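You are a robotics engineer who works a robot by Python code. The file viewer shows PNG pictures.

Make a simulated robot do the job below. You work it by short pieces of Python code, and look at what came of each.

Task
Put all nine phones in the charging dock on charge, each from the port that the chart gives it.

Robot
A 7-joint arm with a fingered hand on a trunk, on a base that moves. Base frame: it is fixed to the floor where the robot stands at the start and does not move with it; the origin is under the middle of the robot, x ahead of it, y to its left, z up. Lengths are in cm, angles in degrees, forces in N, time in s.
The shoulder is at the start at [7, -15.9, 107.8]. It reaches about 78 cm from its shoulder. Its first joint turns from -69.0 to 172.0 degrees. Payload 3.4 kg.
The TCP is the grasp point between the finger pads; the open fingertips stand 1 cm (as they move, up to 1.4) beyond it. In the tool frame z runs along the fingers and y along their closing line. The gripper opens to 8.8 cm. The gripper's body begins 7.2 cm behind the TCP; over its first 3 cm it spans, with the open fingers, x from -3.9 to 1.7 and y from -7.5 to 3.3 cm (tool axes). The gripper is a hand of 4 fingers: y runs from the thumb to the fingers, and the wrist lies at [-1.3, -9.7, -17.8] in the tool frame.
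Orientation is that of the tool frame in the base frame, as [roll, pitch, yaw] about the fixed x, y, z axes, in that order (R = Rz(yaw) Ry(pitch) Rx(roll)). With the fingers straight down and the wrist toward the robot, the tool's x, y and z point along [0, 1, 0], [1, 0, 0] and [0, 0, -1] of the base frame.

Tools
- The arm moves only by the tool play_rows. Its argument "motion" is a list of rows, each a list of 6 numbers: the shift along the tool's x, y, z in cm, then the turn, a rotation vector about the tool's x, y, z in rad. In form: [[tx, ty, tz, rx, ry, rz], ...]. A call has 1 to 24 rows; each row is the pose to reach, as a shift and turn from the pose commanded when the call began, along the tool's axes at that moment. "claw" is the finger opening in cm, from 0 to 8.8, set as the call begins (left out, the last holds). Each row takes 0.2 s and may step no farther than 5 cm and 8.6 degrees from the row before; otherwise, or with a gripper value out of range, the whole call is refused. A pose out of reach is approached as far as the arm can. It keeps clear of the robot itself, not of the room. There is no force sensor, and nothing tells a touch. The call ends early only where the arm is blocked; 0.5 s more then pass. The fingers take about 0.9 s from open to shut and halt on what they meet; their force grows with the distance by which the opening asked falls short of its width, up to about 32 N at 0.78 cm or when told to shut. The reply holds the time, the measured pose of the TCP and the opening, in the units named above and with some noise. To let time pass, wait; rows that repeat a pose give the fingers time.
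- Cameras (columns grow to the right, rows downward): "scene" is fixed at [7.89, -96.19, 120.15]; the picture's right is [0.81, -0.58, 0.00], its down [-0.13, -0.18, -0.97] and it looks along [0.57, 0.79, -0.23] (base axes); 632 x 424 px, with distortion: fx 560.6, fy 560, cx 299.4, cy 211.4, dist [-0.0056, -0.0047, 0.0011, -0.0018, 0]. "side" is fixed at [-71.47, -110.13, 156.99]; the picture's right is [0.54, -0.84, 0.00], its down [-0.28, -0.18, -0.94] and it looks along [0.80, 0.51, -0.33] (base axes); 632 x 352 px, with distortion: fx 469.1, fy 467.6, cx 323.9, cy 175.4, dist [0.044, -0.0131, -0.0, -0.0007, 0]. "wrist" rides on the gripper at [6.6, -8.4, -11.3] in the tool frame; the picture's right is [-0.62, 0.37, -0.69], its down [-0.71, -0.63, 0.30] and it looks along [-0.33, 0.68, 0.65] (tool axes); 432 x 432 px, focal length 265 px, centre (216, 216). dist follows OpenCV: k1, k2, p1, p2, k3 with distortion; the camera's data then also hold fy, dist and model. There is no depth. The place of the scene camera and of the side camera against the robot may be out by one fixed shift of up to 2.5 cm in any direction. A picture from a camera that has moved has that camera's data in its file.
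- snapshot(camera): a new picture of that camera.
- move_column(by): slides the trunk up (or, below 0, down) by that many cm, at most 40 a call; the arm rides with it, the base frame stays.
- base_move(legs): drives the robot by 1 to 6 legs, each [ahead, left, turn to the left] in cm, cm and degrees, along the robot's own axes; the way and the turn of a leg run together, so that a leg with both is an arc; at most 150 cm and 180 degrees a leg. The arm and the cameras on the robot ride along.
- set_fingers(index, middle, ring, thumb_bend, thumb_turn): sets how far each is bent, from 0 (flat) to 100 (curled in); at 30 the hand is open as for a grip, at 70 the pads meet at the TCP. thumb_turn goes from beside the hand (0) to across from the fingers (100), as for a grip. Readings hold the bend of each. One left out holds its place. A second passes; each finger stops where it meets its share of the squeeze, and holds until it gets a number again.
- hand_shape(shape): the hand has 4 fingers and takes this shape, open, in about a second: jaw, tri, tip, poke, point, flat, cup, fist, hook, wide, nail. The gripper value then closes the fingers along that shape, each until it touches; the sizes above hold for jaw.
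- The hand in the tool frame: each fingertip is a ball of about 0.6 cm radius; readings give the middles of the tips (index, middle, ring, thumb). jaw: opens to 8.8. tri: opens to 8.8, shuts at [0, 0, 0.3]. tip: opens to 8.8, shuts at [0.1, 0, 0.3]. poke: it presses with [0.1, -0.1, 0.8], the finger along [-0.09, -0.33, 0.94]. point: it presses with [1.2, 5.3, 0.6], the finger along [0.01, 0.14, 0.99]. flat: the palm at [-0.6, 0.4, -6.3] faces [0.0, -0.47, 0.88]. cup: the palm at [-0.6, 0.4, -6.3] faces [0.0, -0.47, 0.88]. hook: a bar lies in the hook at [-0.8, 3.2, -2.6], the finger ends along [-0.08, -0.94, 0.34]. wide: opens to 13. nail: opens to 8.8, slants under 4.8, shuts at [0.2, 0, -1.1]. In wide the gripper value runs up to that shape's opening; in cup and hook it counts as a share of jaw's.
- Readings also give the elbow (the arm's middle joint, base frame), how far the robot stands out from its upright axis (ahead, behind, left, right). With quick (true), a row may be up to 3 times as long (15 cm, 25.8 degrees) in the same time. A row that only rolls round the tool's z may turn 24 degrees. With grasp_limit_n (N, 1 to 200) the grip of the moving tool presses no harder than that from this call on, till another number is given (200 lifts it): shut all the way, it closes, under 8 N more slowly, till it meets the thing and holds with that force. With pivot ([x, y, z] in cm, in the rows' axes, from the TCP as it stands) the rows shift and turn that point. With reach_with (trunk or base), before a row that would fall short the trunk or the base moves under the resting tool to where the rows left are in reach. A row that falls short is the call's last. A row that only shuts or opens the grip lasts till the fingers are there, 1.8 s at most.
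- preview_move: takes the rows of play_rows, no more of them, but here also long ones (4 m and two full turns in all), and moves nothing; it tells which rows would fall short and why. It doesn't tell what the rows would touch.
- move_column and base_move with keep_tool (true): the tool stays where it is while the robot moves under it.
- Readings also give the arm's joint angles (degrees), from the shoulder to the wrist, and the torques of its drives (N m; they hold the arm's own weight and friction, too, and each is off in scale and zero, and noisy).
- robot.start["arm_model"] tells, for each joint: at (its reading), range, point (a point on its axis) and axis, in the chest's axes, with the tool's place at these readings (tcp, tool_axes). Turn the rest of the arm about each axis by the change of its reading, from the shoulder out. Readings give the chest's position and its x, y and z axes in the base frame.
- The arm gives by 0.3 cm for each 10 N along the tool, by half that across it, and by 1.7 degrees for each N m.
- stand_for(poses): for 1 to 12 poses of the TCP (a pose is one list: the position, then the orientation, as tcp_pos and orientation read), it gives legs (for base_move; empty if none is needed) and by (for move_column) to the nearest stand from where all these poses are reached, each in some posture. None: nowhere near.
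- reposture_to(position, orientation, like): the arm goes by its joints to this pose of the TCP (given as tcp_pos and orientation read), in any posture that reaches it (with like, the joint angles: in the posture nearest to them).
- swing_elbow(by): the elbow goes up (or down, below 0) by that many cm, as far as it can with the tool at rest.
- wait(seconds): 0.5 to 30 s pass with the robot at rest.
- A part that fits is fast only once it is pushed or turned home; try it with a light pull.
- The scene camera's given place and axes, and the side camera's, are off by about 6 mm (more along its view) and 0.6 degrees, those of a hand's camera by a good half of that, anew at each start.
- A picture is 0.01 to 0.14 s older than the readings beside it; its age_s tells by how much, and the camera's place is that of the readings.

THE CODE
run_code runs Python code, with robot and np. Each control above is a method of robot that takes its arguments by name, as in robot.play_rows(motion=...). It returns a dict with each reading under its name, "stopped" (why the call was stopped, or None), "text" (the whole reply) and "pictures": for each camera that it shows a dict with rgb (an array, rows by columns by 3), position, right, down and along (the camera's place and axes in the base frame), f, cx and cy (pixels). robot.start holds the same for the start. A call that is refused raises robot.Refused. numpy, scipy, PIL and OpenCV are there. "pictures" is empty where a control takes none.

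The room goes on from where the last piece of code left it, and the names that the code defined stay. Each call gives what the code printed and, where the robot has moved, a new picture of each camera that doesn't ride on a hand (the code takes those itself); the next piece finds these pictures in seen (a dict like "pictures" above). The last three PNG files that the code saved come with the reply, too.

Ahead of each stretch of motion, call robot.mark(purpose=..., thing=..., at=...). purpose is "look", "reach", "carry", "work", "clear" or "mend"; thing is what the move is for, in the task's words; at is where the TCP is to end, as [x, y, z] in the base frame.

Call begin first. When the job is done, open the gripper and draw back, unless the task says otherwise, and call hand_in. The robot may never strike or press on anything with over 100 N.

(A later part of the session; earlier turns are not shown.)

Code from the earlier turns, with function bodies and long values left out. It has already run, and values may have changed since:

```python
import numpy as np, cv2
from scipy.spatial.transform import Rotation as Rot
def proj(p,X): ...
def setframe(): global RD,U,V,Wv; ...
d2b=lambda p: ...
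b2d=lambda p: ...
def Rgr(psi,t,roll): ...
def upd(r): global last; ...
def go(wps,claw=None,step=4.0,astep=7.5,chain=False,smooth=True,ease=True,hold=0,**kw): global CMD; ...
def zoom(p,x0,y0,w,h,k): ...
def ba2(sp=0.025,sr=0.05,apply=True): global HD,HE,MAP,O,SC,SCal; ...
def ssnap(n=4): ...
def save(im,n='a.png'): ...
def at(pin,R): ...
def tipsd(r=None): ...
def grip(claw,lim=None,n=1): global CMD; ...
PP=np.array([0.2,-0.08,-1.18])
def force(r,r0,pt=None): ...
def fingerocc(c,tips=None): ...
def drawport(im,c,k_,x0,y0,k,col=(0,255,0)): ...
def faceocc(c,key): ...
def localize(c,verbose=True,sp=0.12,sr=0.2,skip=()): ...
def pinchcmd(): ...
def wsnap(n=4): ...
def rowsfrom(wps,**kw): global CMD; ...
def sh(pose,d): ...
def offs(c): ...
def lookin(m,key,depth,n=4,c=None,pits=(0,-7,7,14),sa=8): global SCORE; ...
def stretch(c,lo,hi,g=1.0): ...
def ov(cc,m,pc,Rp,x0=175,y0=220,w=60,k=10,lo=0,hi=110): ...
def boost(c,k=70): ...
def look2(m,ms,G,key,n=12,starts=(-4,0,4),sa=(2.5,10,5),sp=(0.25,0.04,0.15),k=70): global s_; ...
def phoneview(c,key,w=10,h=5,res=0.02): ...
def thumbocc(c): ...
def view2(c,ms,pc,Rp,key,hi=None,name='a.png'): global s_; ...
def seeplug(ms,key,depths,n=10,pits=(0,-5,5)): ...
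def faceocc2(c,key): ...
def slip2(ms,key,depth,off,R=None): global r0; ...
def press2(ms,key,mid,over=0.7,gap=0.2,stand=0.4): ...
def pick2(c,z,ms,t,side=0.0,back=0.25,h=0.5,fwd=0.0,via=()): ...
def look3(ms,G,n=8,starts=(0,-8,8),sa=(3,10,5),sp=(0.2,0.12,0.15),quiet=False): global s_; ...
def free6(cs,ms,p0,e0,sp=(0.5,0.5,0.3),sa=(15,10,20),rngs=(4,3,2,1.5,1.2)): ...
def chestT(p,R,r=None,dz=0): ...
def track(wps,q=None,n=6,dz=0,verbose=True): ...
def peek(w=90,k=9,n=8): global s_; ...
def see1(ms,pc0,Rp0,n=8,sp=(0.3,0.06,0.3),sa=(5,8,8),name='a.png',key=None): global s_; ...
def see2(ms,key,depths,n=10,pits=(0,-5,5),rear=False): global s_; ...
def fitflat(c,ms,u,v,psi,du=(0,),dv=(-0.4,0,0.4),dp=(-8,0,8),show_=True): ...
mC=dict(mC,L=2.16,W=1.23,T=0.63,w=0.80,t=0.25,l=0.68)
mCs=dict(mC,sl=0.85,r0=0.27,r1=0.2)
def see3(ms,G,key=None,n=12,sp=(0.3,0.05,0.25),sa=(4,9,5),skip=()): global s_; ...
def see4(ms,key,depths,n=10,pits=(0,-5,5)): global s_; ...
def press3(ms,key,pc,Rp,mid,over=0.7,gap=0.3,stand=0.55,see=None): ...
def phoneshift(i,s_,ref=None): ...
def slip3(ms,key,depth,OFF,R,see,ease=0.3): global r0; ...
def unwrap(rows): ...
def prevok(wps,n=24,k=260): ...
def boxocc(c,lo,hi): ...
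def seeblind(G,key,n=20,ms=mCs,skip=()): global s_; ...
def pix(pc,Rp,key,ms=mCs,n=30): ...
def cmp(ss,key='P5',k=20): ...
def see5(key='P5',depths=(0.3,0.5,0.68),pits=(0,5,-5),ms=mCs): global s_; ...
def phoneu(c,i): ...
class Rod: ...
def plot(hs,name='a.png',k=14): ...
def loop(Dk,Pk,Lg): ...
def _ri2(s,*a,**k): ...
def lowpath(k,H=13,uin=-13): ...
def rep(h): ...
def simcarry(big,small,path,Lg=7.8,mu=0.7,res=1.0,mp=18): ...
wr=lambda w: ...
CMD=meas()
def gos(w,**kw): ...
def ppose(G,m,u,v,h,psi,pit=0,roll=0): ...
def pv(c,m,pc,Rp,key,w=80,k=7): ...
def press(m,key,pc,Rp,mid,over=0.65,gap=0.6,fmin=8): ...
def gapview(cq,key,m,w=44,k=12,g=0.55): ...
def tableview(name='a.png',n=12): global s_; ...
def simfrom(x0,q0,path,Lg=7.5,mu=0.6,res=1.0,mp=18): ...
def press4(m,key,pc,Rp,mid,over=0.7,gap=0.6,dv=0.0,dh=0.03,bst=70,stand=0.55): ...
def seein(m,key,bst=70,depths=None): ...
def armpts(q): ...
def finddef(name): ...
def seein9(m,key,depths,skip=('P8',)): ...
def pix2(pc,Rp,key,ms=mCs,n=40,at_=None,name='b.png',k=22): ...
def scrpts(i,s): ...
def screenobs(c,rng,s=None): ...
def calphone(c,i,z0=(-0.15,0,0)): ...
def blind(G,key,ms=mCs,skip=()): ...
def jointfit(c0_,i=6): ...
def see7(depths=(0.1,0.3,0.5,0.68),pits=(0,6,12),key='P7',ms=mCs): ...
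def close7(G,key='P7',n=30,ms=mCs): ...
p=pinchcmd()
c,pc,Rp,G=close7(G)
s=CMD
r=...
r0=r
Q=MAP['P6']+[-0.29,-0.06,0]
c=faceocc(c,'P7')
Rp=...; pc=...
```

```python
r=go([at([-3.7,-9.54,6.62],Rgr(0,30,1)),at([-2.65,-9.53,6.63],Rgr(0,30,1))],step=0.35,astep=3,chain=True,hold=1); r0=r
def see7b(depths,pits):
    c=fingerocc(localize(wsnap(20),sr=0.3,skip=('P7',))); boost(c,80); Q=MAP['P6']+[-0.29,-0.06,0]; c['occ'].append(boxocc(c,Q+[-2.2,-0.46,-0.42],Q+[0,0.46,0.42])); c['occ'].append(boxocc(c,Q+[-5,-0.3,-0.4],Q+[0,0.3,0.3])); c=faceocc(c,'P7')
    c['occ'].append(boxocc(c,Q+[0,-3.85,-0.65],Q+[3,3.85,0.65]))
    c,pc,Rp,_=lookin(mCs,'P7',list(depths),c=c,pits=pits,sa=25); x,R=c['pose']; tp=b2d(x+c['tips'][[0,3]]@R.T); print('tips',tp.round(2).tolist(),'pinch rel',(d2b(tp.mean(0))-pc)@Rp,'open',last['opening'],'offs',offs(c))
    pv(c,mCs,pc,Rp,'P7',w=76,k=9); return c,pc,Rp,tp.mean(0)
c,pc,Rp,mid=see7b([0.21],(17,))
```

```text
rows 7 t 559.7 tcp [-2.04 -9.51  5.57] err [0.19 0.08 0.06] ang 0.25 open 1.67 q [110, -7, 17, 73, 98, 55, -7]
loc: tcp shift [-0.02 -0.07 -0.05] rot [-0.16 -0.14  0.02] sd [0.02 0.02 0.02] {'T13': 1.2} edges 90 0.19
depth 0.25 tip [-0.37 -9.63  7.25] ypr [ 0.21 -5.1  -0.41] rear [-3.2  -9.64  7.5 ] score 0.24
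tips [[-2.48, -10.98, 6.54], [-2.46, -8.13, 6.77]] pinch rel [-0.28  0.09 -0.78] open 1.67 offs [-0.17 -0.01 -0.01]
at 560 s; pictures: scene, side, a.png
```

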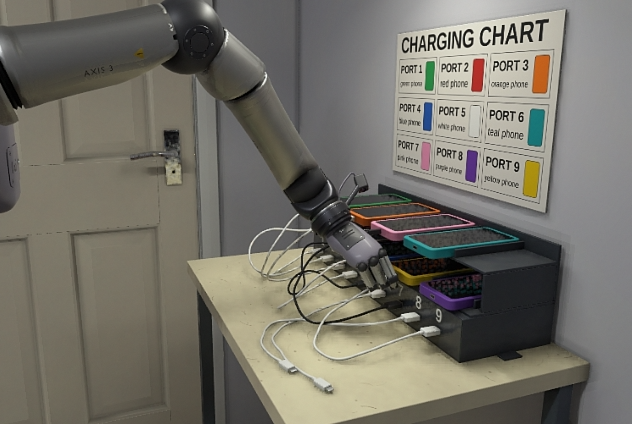

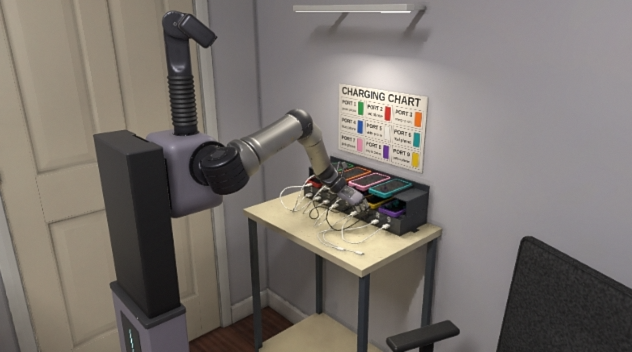

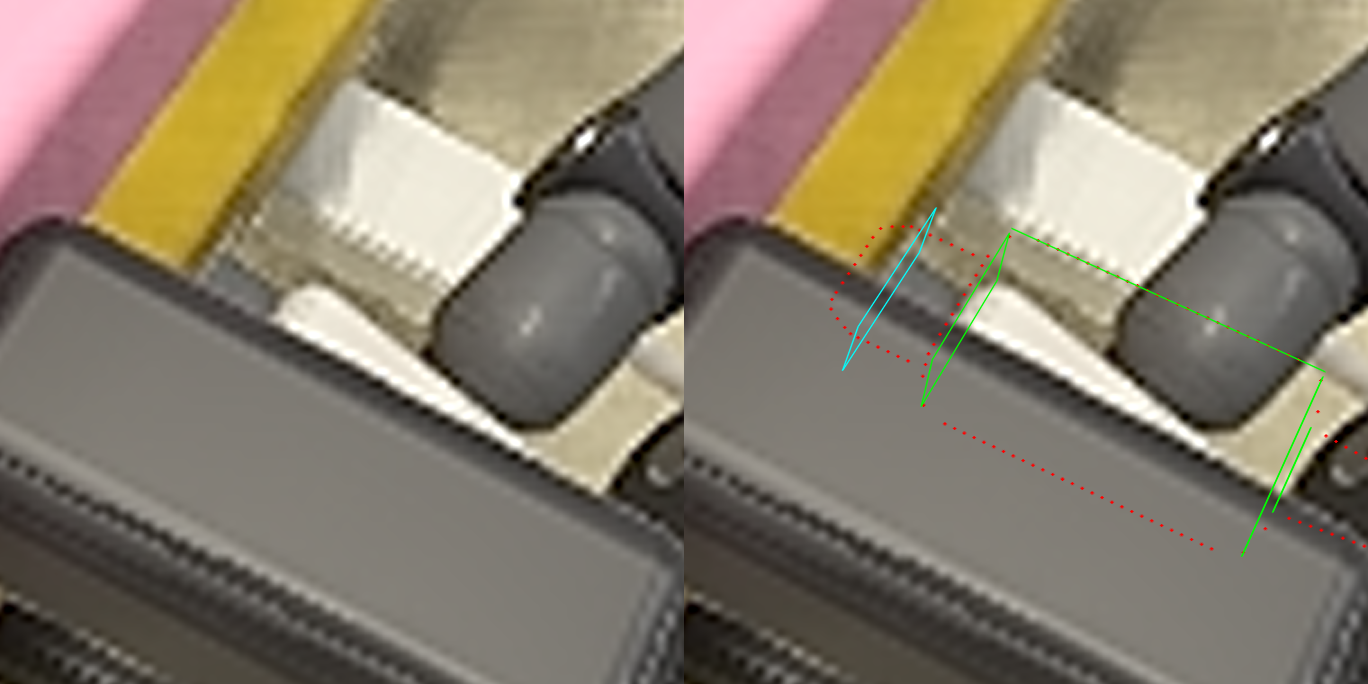

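```python
print(PP, MAP['P7'],MAP['P8'],MAP['P9'],pinchcmd(),tipsd())
```

```text
[ 0.2  -0.08 -1.18] [-0.62 -9.61  7.25] [ -0.62 -14.44  12.86] [ -0.62 -19.21   7.25] [-2.65 -9.53  6.63] [[ -2.46 -10.9    6.59]
 [ -2.44  -8.06   6.82]]
at 560 s; pictures: none, as the robot has not moved
```

```python
c=localize(wsnap(20),sr=0.3,skip=('P7',))
uw=proj(c,d2b(MAP['P7']+[-1.5,0,0]))[0]; x0,y0=int(uw[0]-70),int(uw[1]-70)
a=zoom(stretch(c,10,235,0.8),x0,y0,140,140,6)
from PIL import Image
b=np.array(Image.fromarray(c['rgb']).resize((840,840),Image.LANCZOS))
save(np.hstack([a,b]))
s=ssnap(12); us=proj(s,d2b(MAP['P7']+[-1.5,0,0]))[0]; print(us)
save(zoom(stretch(s,10,235,0.8),int(us[0]-50),int(us[1]-40),100,80,10))
```

```text
loc: tcp shift [-0.02 -0.07 -0.05] rot [-0.16 -0.13  0.02] sd [0.02 0.02 0.02] {'T13': 1.2} edges 90 0.19
[386.9  274.76]
at 560 s; pictures: a.png
```

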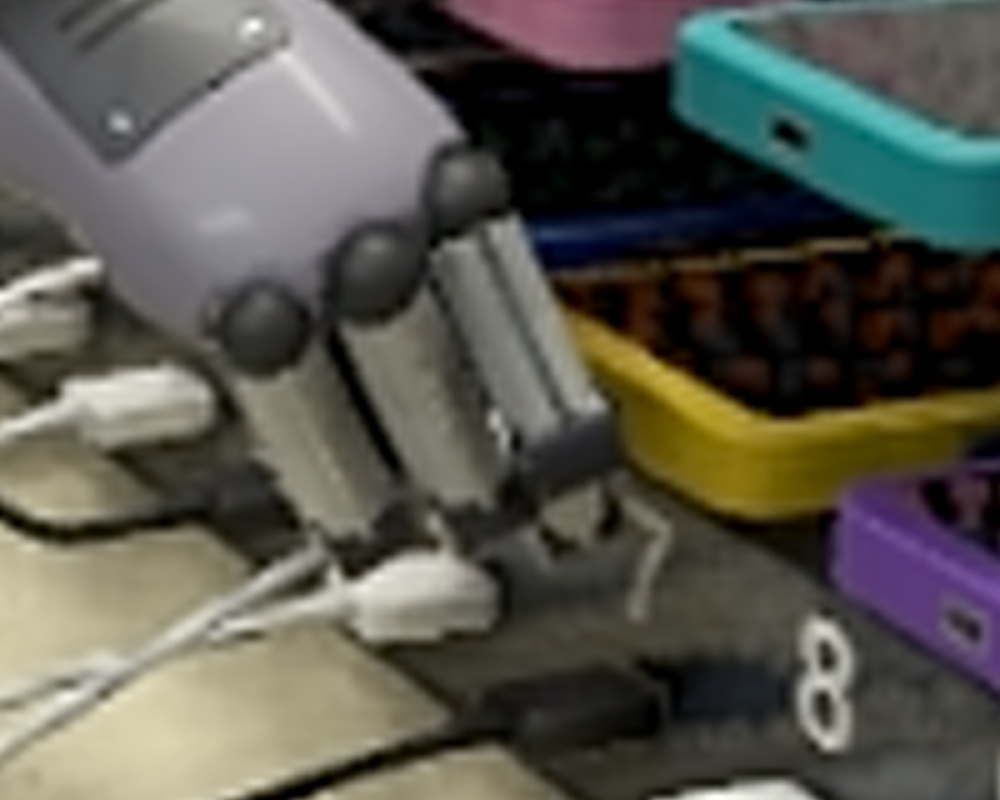

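```python
save(np.hstack([a,b]))
print(mCs, mC)
```

```text
{'L': 2.16, 'W': 1.23, 'T': 0.63, 'r': np.float64(0.19820065549081164), 'l': 0.68, 'w': 0.8, 't': 0.25, 'rs': 0.08, 'ch': 0.12, 'cw': 0.04, 'sl': 0.85, 'r0': 0.27, 'r1': 0.2} {'L': 2.16, 'W': 1.23, 'T': 0.63, 'r': np.float64(0.19820065549081164), 'l': 0.68, 'w': 0.8, 't': 0.25, 'rs': 0.08, 'ch': 0.12, 'cw': 0.04}
at 560 s; pictures: a.png
```

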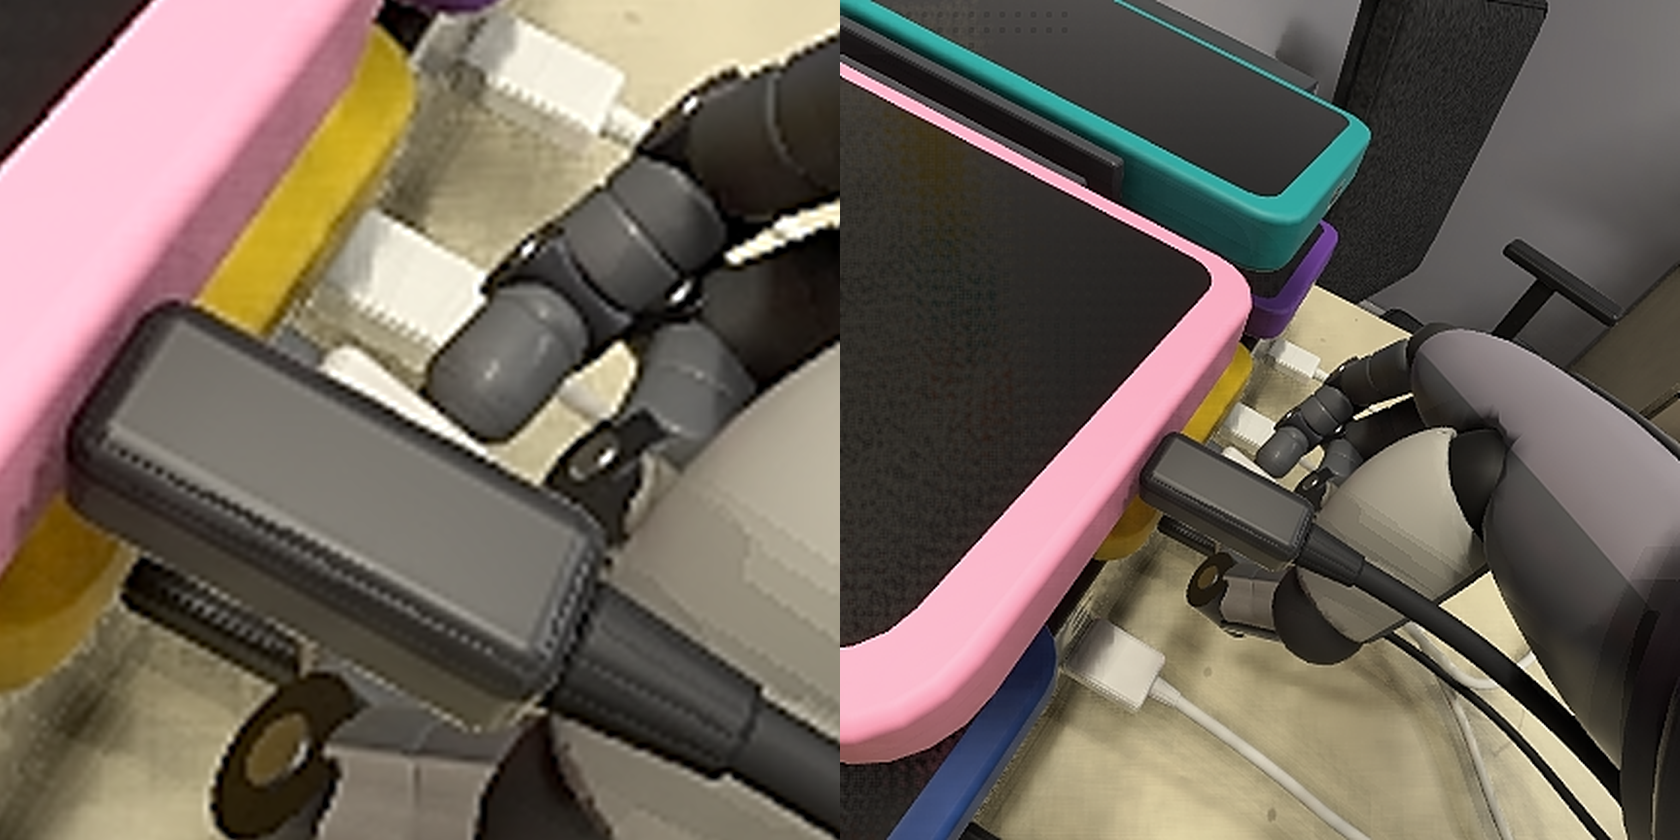

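```python
robot.mark(purpose='work',thing='plug of the cable from port 9 in the yellow phone',at=d2b(MAP['P7']+[-1.9,0,1.0]).tolist())
print(last['fingertips'])
r=grip(0,4,n=3); print(force(r,r0,PP)[0])
s=CMD
r=rowsfrom([sh(s,[0.0,0,0.2]),sh(s,[0.03,0,0.4]),sh(s,[0.08,0,0.58]),sh(s,[0.08,0,0.58])]); print(force(r,r0,PP)[0],r['opening'])
c,pc,Rp,mid=see7b([0.2,0.35],(0,6,12))
```

```text
[[0.16, 1.38, -1.11], [-0.69, -0.28, -3.98], [-2.18, -0.63, -4.69], [0.26, -1.47, -1.26]]
grip t 561.1 None open 0.88 tips [0.33, 0.9, -1.12] [0.21, -1.28, -1.17] dock [[-2.31, -10.44, 6.66], [-2.44, -8.26, 6.68]]
[-0.03 -0.   -0.22]
[-1.86  0.07 -1.27] 0.85
loc: tcp shift [-0.03  0.06 -0.07] rot [-0.19 -0.18  0.03] sd [0.02 0.02 0.02] {'T13': 0.2} edges 68 0.13
depth 0.21 tip [-0.41 -9.56  7.24] ypr [-1.39  5.26  0.86] rear [-3.24 -9.49  6.98] score 0.57
tips [[-2.37, -10.42, 7.0], [-2.62, -8.41, 7.22]] pinch rel [-0.33  0.09  0.06] open 0.85 offs [-0.06 -0.02  0.06]
at 562 s; pictures: scene, side, a.png
```

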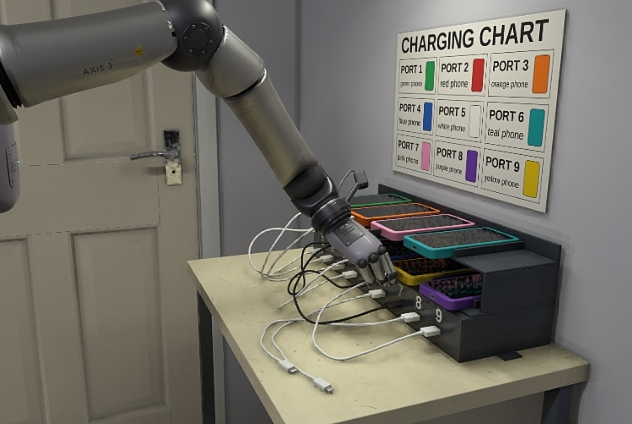

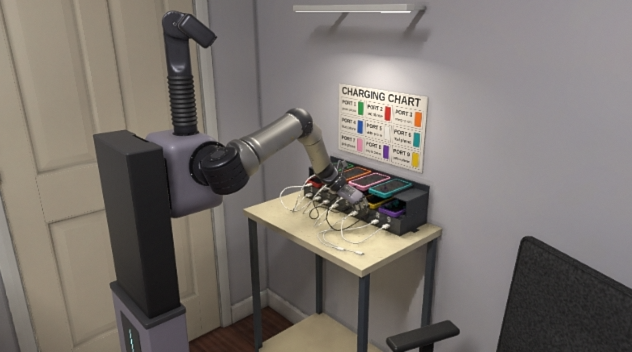

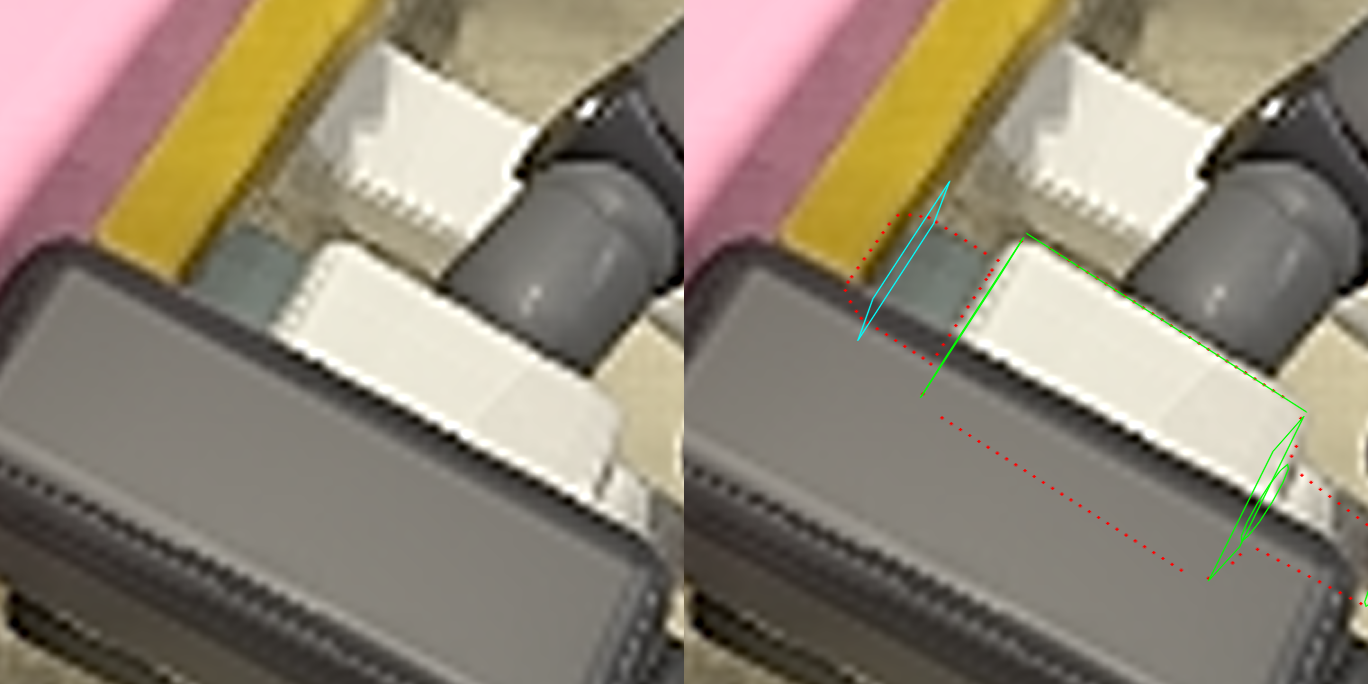

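```python
p=pinchcmd(); R=CMD[1]; print(p)
rowsfrom([at(p+[0.03,0,0.14],R)]*2)
r=grip(0,22,n=2); print(force(r,r0,PP)[0])
R2=Rot.from_euler('z',-2,degrees=True).as_matrix()@R
r=go([at(p+[1.0,0.0,0.16],R2)],step=0.2,hold=1,ease=False,chain=True); print('F',force(r,r0,PP)[0])
c,pc,Rp,mid=see7b([0.25,0.45,0.66],(0,6))
```

```text
[-2.57 -9.53  7.21]
grip t 563.5 None open 0.67 tips [0.29, 0.79, -1.06] [0.24, -1.05, -1.28] dock [[-2.29, -10.37, 7.42], [-2.44, -8.53, 7.62]]
[-1.97  0.05 -0.7 ]
rows 6 t 565.0 tcp [-1.5  -9.76  6.22] err [-0.35 -0.15 -0.03] ang 0.12 open 0.71 q [109, -7, 18, 69, 100, 57, -10]
F [-11.56  -2.01  -1.7 ]
loc: tcp shift [-0.03 -0.13 -0.03] rot [-0.34 -0.19  0.02] sd [0.02 0.02 0.02]  edges 71 0.08
depth 0.41 tip [-0.2  -9.61  7.26] ypr [ 5.24 -2.16 -0.46] rear [-3.03 -9.87  7.37] score 0.50
tips [[-1.84, -10.67, 7.24], [-2.29, -8.87, 7.26]] pinch rel [-0.11  0.01 -0.08] open 0.71 offs [0.38 0.27 0.06]
at 565 s; pictures: scene, side, a.png
```

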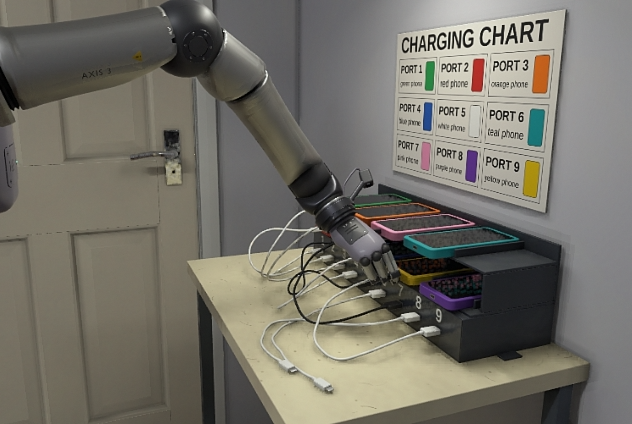

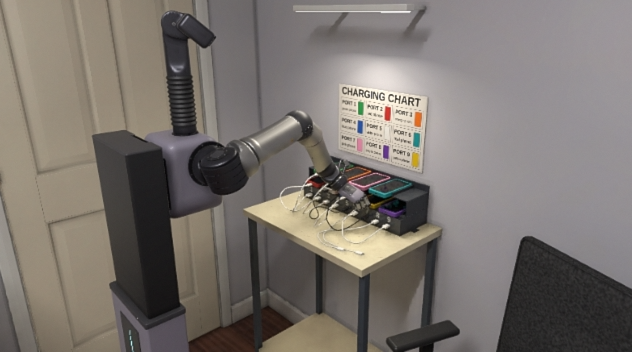

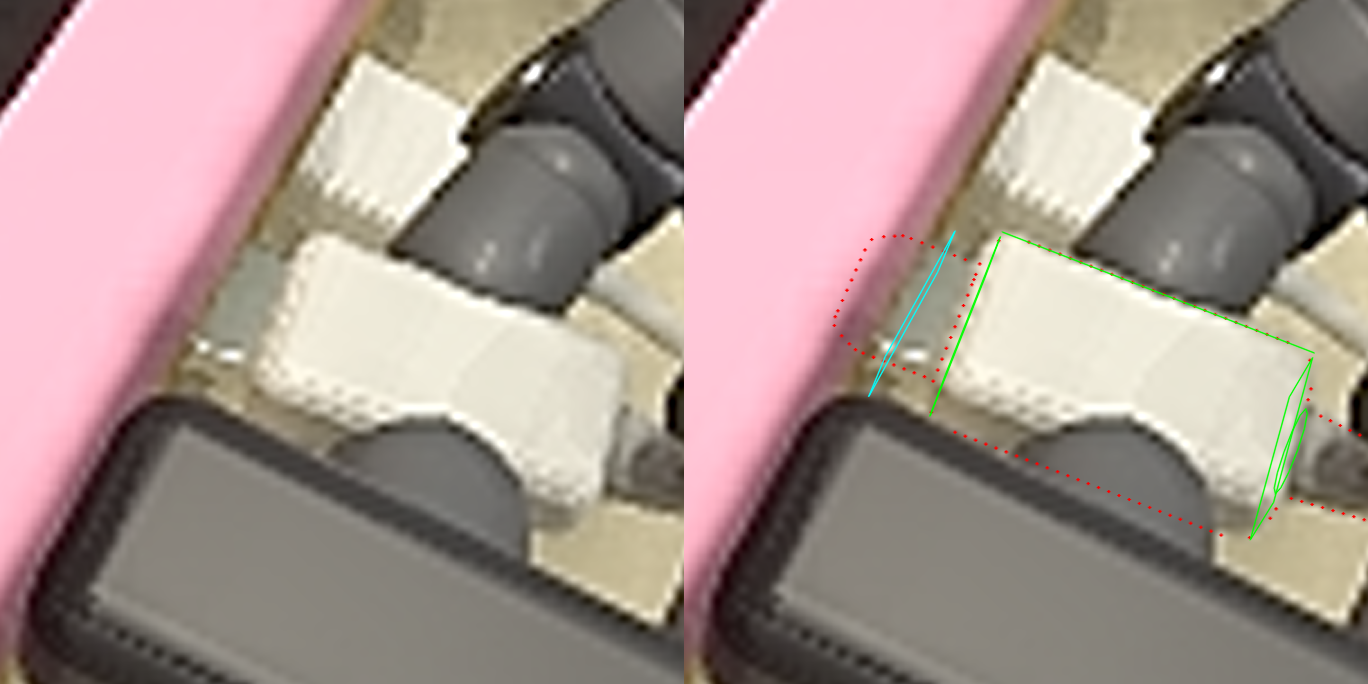

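```python
p=pinchcmd(); R=CMD[1]
R2=Rot.from_euler('z',-3,degrees=True).as_matrix()@R
r=go([at(p+[0.0,0.3,0.0],R2)],step=0.12,astep=1.2,hold=1,ease=False,chain=True); print('F',force(r,r0,PP)[0])
c,pc,Rp,mid=see7b([0.35,0.5,0.66],(0,6))
```

```text
rows 4 t 566.2 tcp [-1.27 -9.63  6.44] err [-0.11 -0.31  0.19] ang 0.56 open 0.7 q [108, -8, 19, 65, 102, 61, -11]
F [-8.01 -4.07 -2.59]
loc: tcp shift [-0.04 -0.07 -0.19] rot [-0.18 -0.45  0.23] sd [0.02 0.02 0.01] {'T13': 2.0} edges 72 0.15
depth 0.50 tip [-0.12 -9.61  7.22] ypr [ 0.32 -4.25 -0.  ] rear [-2.95 -9.62  7.43] score 0.14
tips [[-1.67, -10.47, 7.31], [-2.0, -8.64, 7.32]] pinch rel [ 0.04  0.06 -0.03] open 0.7 offs [ 0.15  0.36 -0.01]
at 566 s; pictures: scene, side, a.png
```

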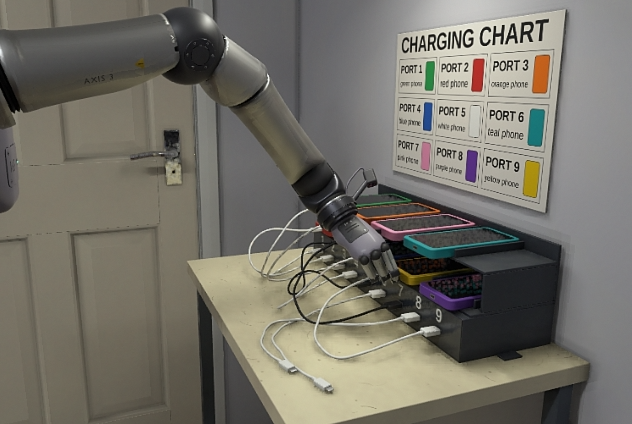

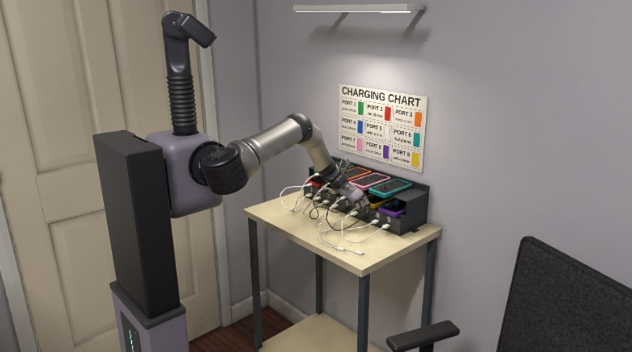

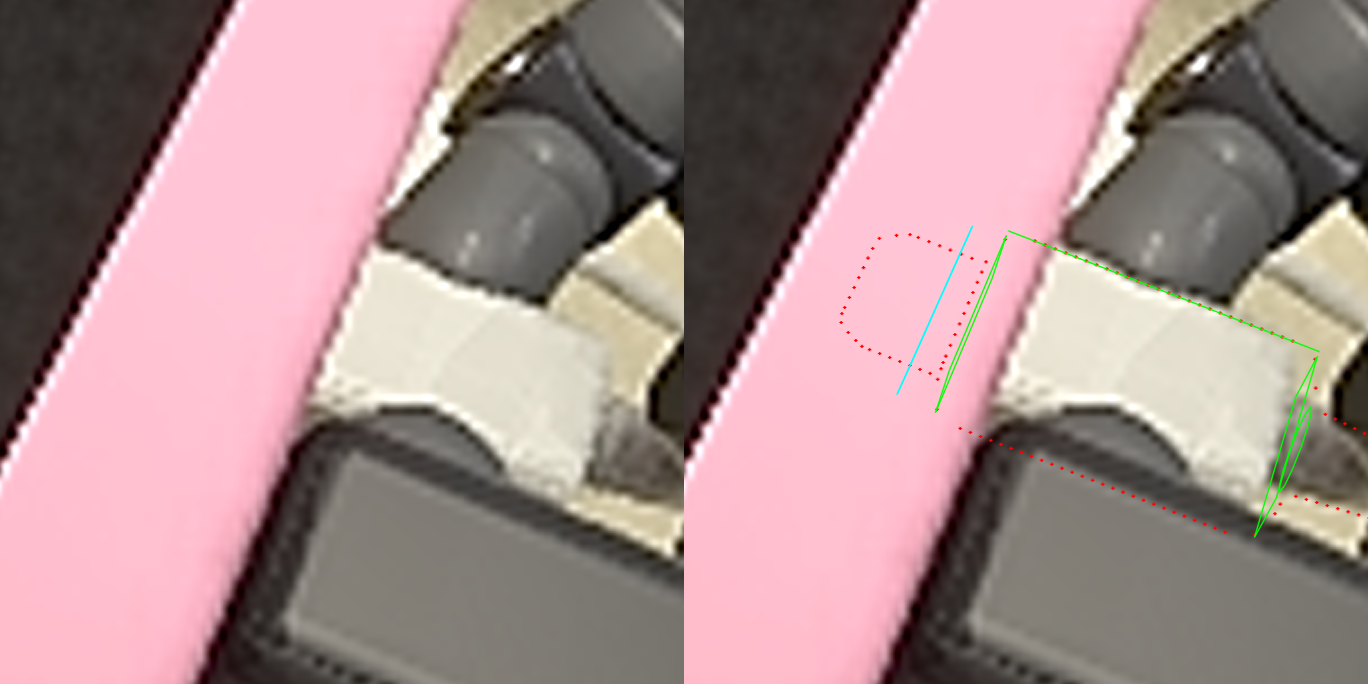

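```python
p=pinchcmd(); R=CMD[1]
r=go([at(p+[0.3,-0.05,-0.05],R)],step=0.15,hold=1,ease=False,chain=True); print('F',force(r,r0,PP)[0])
c=localize(wsnap(16),sr=0.3,skip=('P7',)); x,R_=c['pose']; print(b2d(x+c['tips'][[0,3]]@R_.T).round(2).tolist(),offs(c))
def rearview(c,key,ms=mCs,depth=0.66,w=70,k=10):
    pc=d2b(MAP[key]+[depth-ms['l']-ms['L']/2,0,0]); uw=proj(c,pc)[0]; x0,y0=int(uw[0]-w/2),int(uw[1]-w/2); a=ov(c,ms,pc,RD,x0=x0,y0=y0,w=w,k=k,hi=255); drawport(a[w*k:],c,key,x0,y0,k,(0,255,255)); return np.hstack([a[:w*k],a[w*k:]])
save(rearview(c,'P7'))
```

```text
rows 4 t 567.0 tcp [-1.2  -9.61  6.34] err [-0.34 -0.24  0.14] ang 0.51 open 0.7 q [107, -8, 19, 64, 102, 61, -11]
F [-12.22  -3.11  -1.63]
loc: tcp shift [-0.04 -0.07 -0.16] rot [-0.26 -0.45  0.02] sd [0.02 0.02 0.01] {'T13': 2.2} edges 72 0.13
[[-1.59, -10.45, 7.24], [-1.92, -8.62, 7.24]] [0.37 0.29 0.02]
at 567 s; pictures: scene, side, a.png
```

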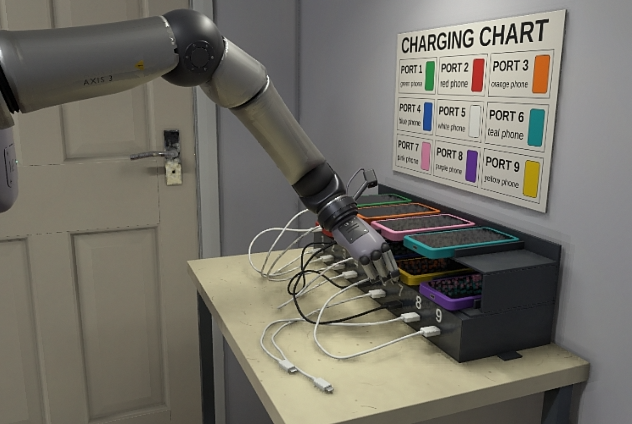

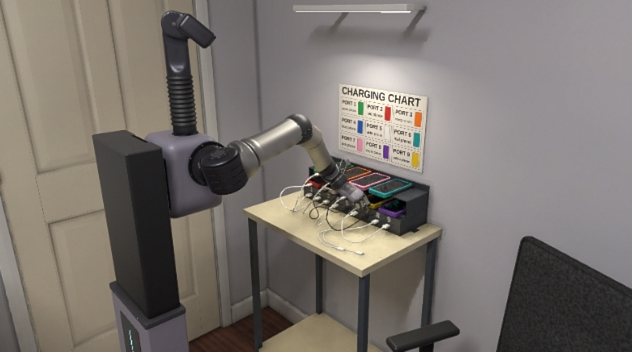

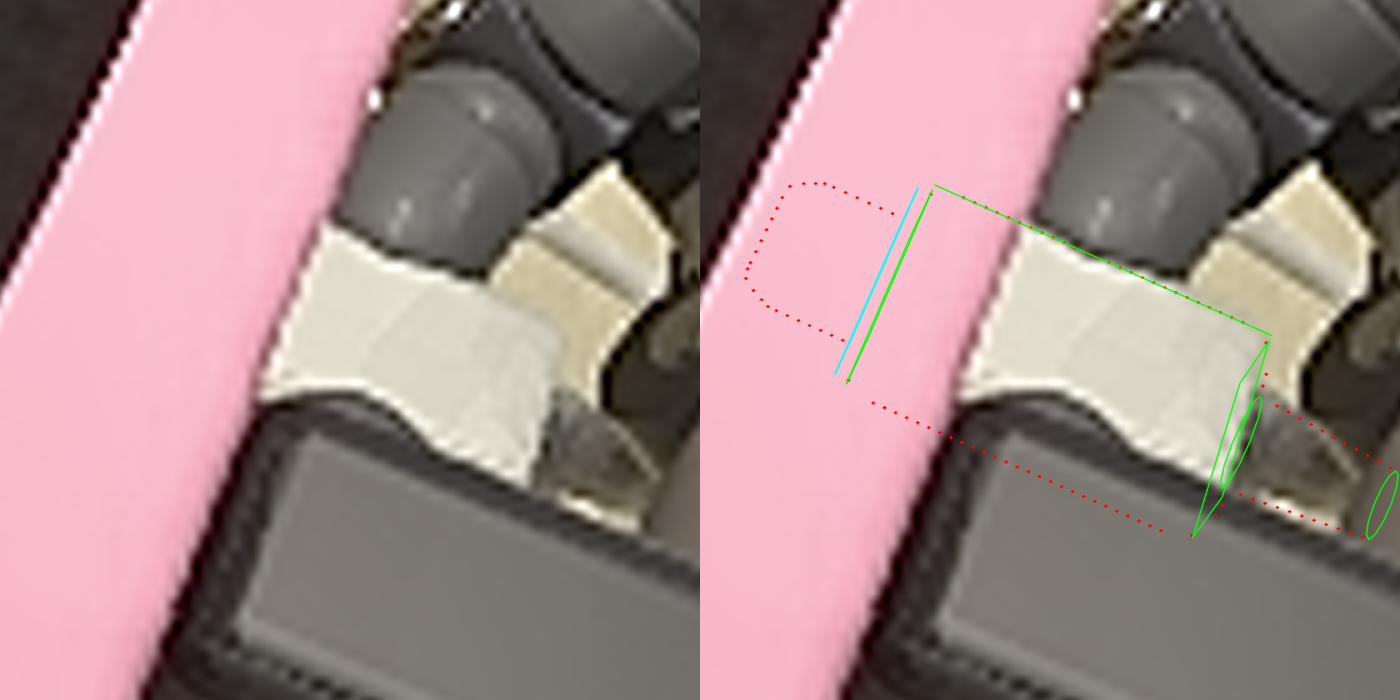

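```python
s=CMD
rowsfrom([sh(s,[-0.28,-0.1,0]),sh(s,[-0.56,-0.22,0])])
s=CMD; r=rowsfrom([s,sh(s,[-0.15,0,0]),sh(s,[-0.3,0,0]),sh(s,[-0.3,0,0])],claw=0,grasp_limit_n=5); print('pull F',force(r,r0,PP)[0],'open',r['opening'])
c=localize(wsnap(16),sr=0.3,skip=('P7',)); x,R_=c['pose']; print(b2d(x+c['tips'][[0,3]]@R_.T).round(2).tolist(),offs(c))
save(rearview(c,'P7'))
```

```text
pull F [ 0.37  0.2  -0.28] open 0.63
loc: tcp shift [-0.03 -0.08 -0.11] rot [-0.25 -0.3   0.13] sd [0.02 0.02 0.02] {'T13': 2.3} edges 71 0.14
[[-1.78, -10.71, 7.19], [-1.88, -8.69, 7.34]] [-0.26  0.15 -0.01]
at 569 s; pictures: scene, side, a.png
```

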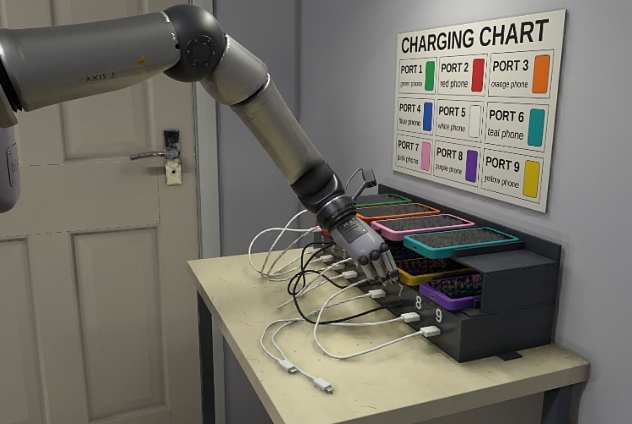

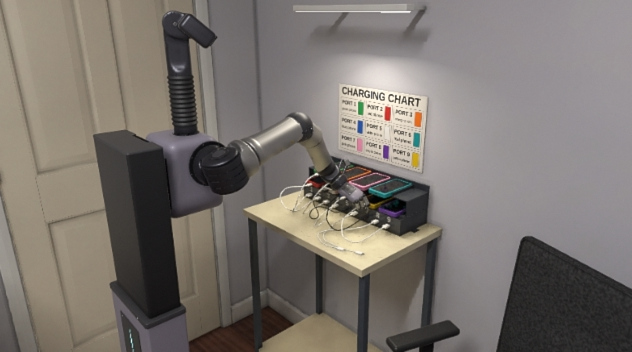

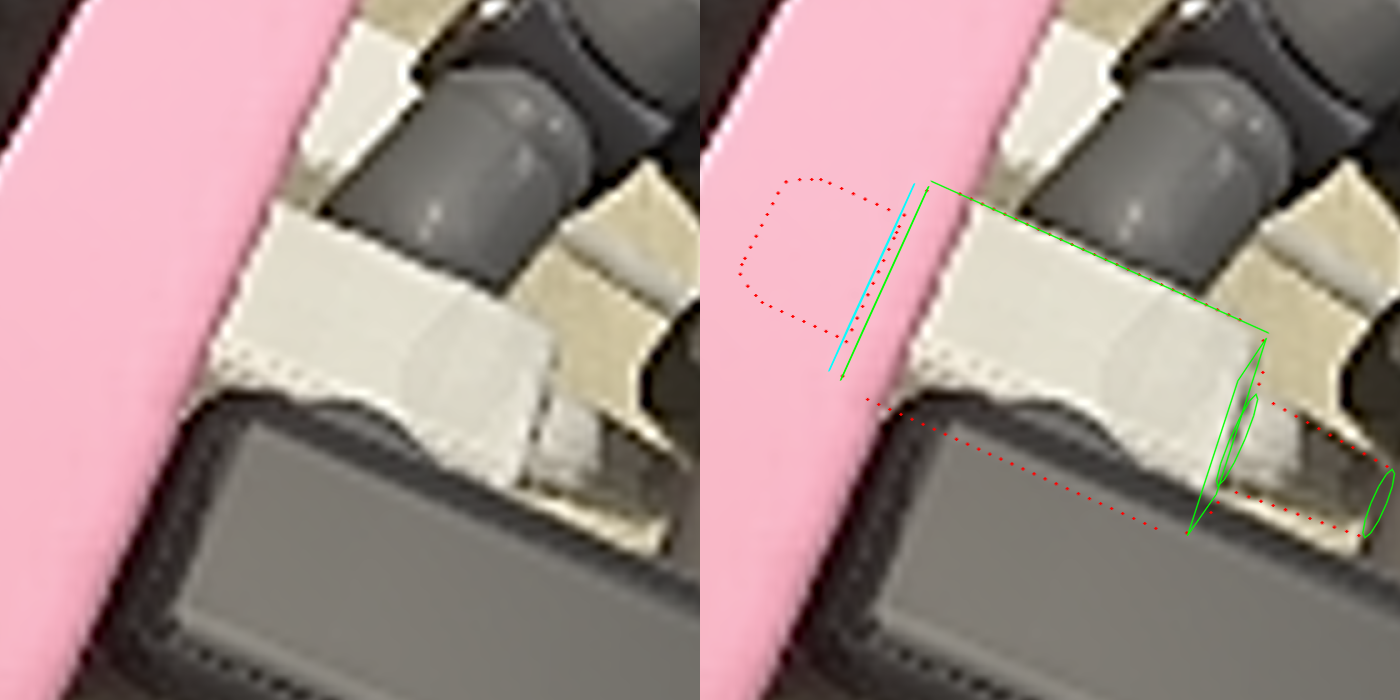

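```python
s=CMD; r=rowsfrom([sh(s,[-0.17,0,0])]*2); print('pull F',force(r,r0,PP)[0],'open',r['opening'])
c=localize(wsnap(16),sr=0.3,skip=('P7',)); x,R_=c['pose']; print(b2d(x+c['tips'][[0,3]]@R_.T).round(2).tolist(),offs(c))
save(rearview(c,'P7'))
tableview('b.png')
```

```text
pull F [ 0.84 -0.28  0.12] open 0.65
loc: tcp shift [-0.05 -0.02 -0.13] rot [-0.26 -0.31  0.12] sd [0.02 0.02 0.02] {'T13': 2.3} edges 71 0.13
[[-2.01, -10.52, 7.21], [-2.05, -8.52, 7.25]] [-0.24  0.11  0.01]
at 570 s; pictures: scene, side, a.png, b.png
```

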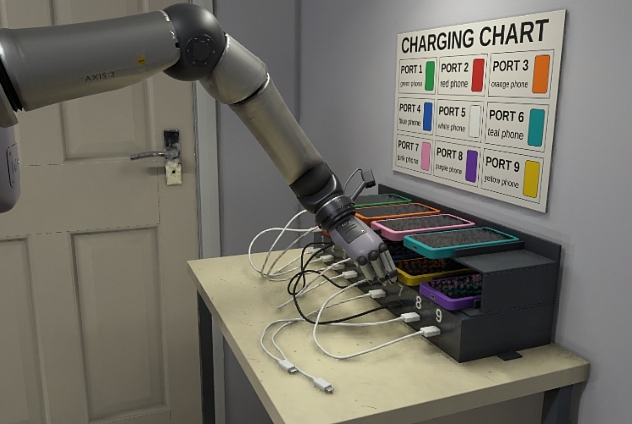

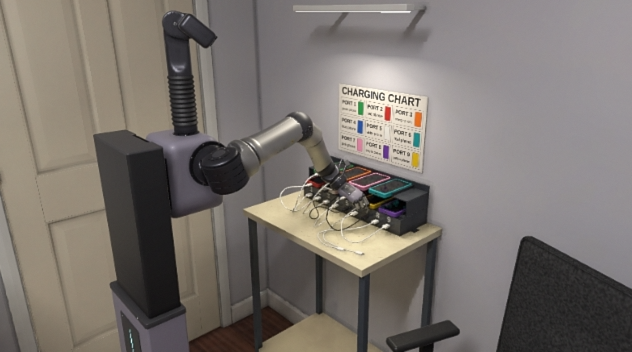

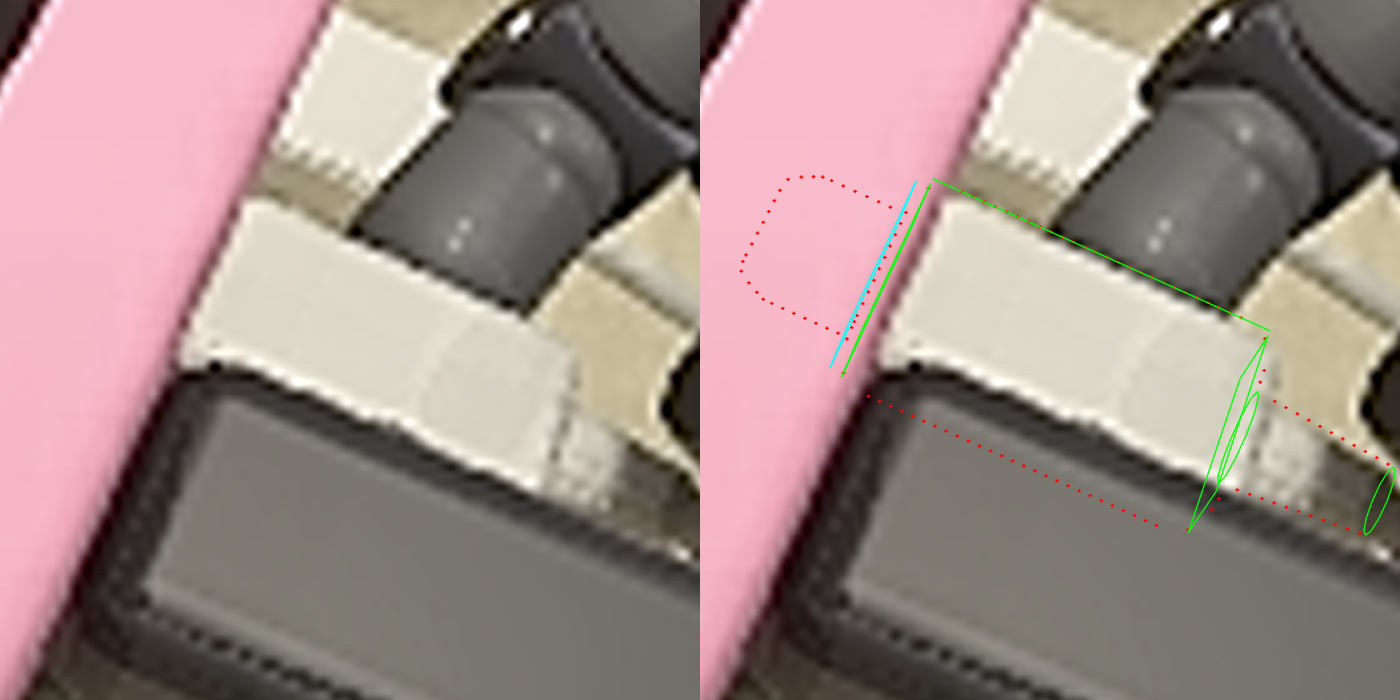

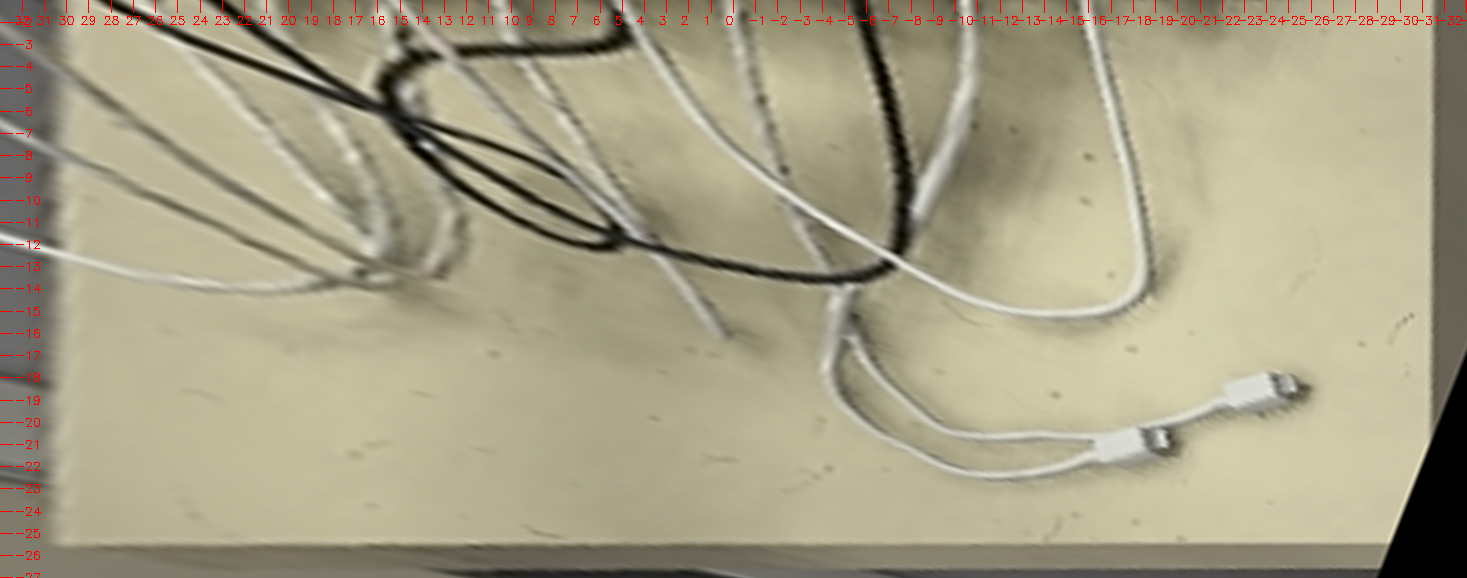

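```python
p=pinchcmd(); R=CMD[1]; print(p)
w=[at(p+[-0.35,-0.05,1.15],R),at(p+[-1.6,-1.6,1.7],R),at(p+[-3.6,-3.6,1.9],Rgr(-8,26,0))]
robot.mark(purpose='clear',thing='plug in the yellow phone',at=w[-1][0].tolist())
s=CMD; rowsfrom([s],claw=1.9)
r=gos(w,step=1.3,astep=5)
c=localize(wsnap(16),sr=0.3,skip=('P7',))
g=gapview(c,'P7',mCs,w=60,k=9); 
save(np.hstack([g,np.array(Image.fromarray(c['rgb']).resize((1080,1080),Image.LANCZOS))]))
```

```text
[-2.3  -9.5   7.32]
rows 6 t 572.8 tcp [ -5.4  -13.21   8.16] err [0.18 0.01 0.09] ang 0.17 open 1.88 q [117, -3, 18, 80, 104, 60, -8]
loc: tcp shift [ 0.11 -0.02 -0.2 ] rot [-0.12  0.08 -0.53] sd [0.04 0.03 0.03] {'P8': 0.9} edges 85 0.28
at 573 s; pictures: scene, side, a.png
```

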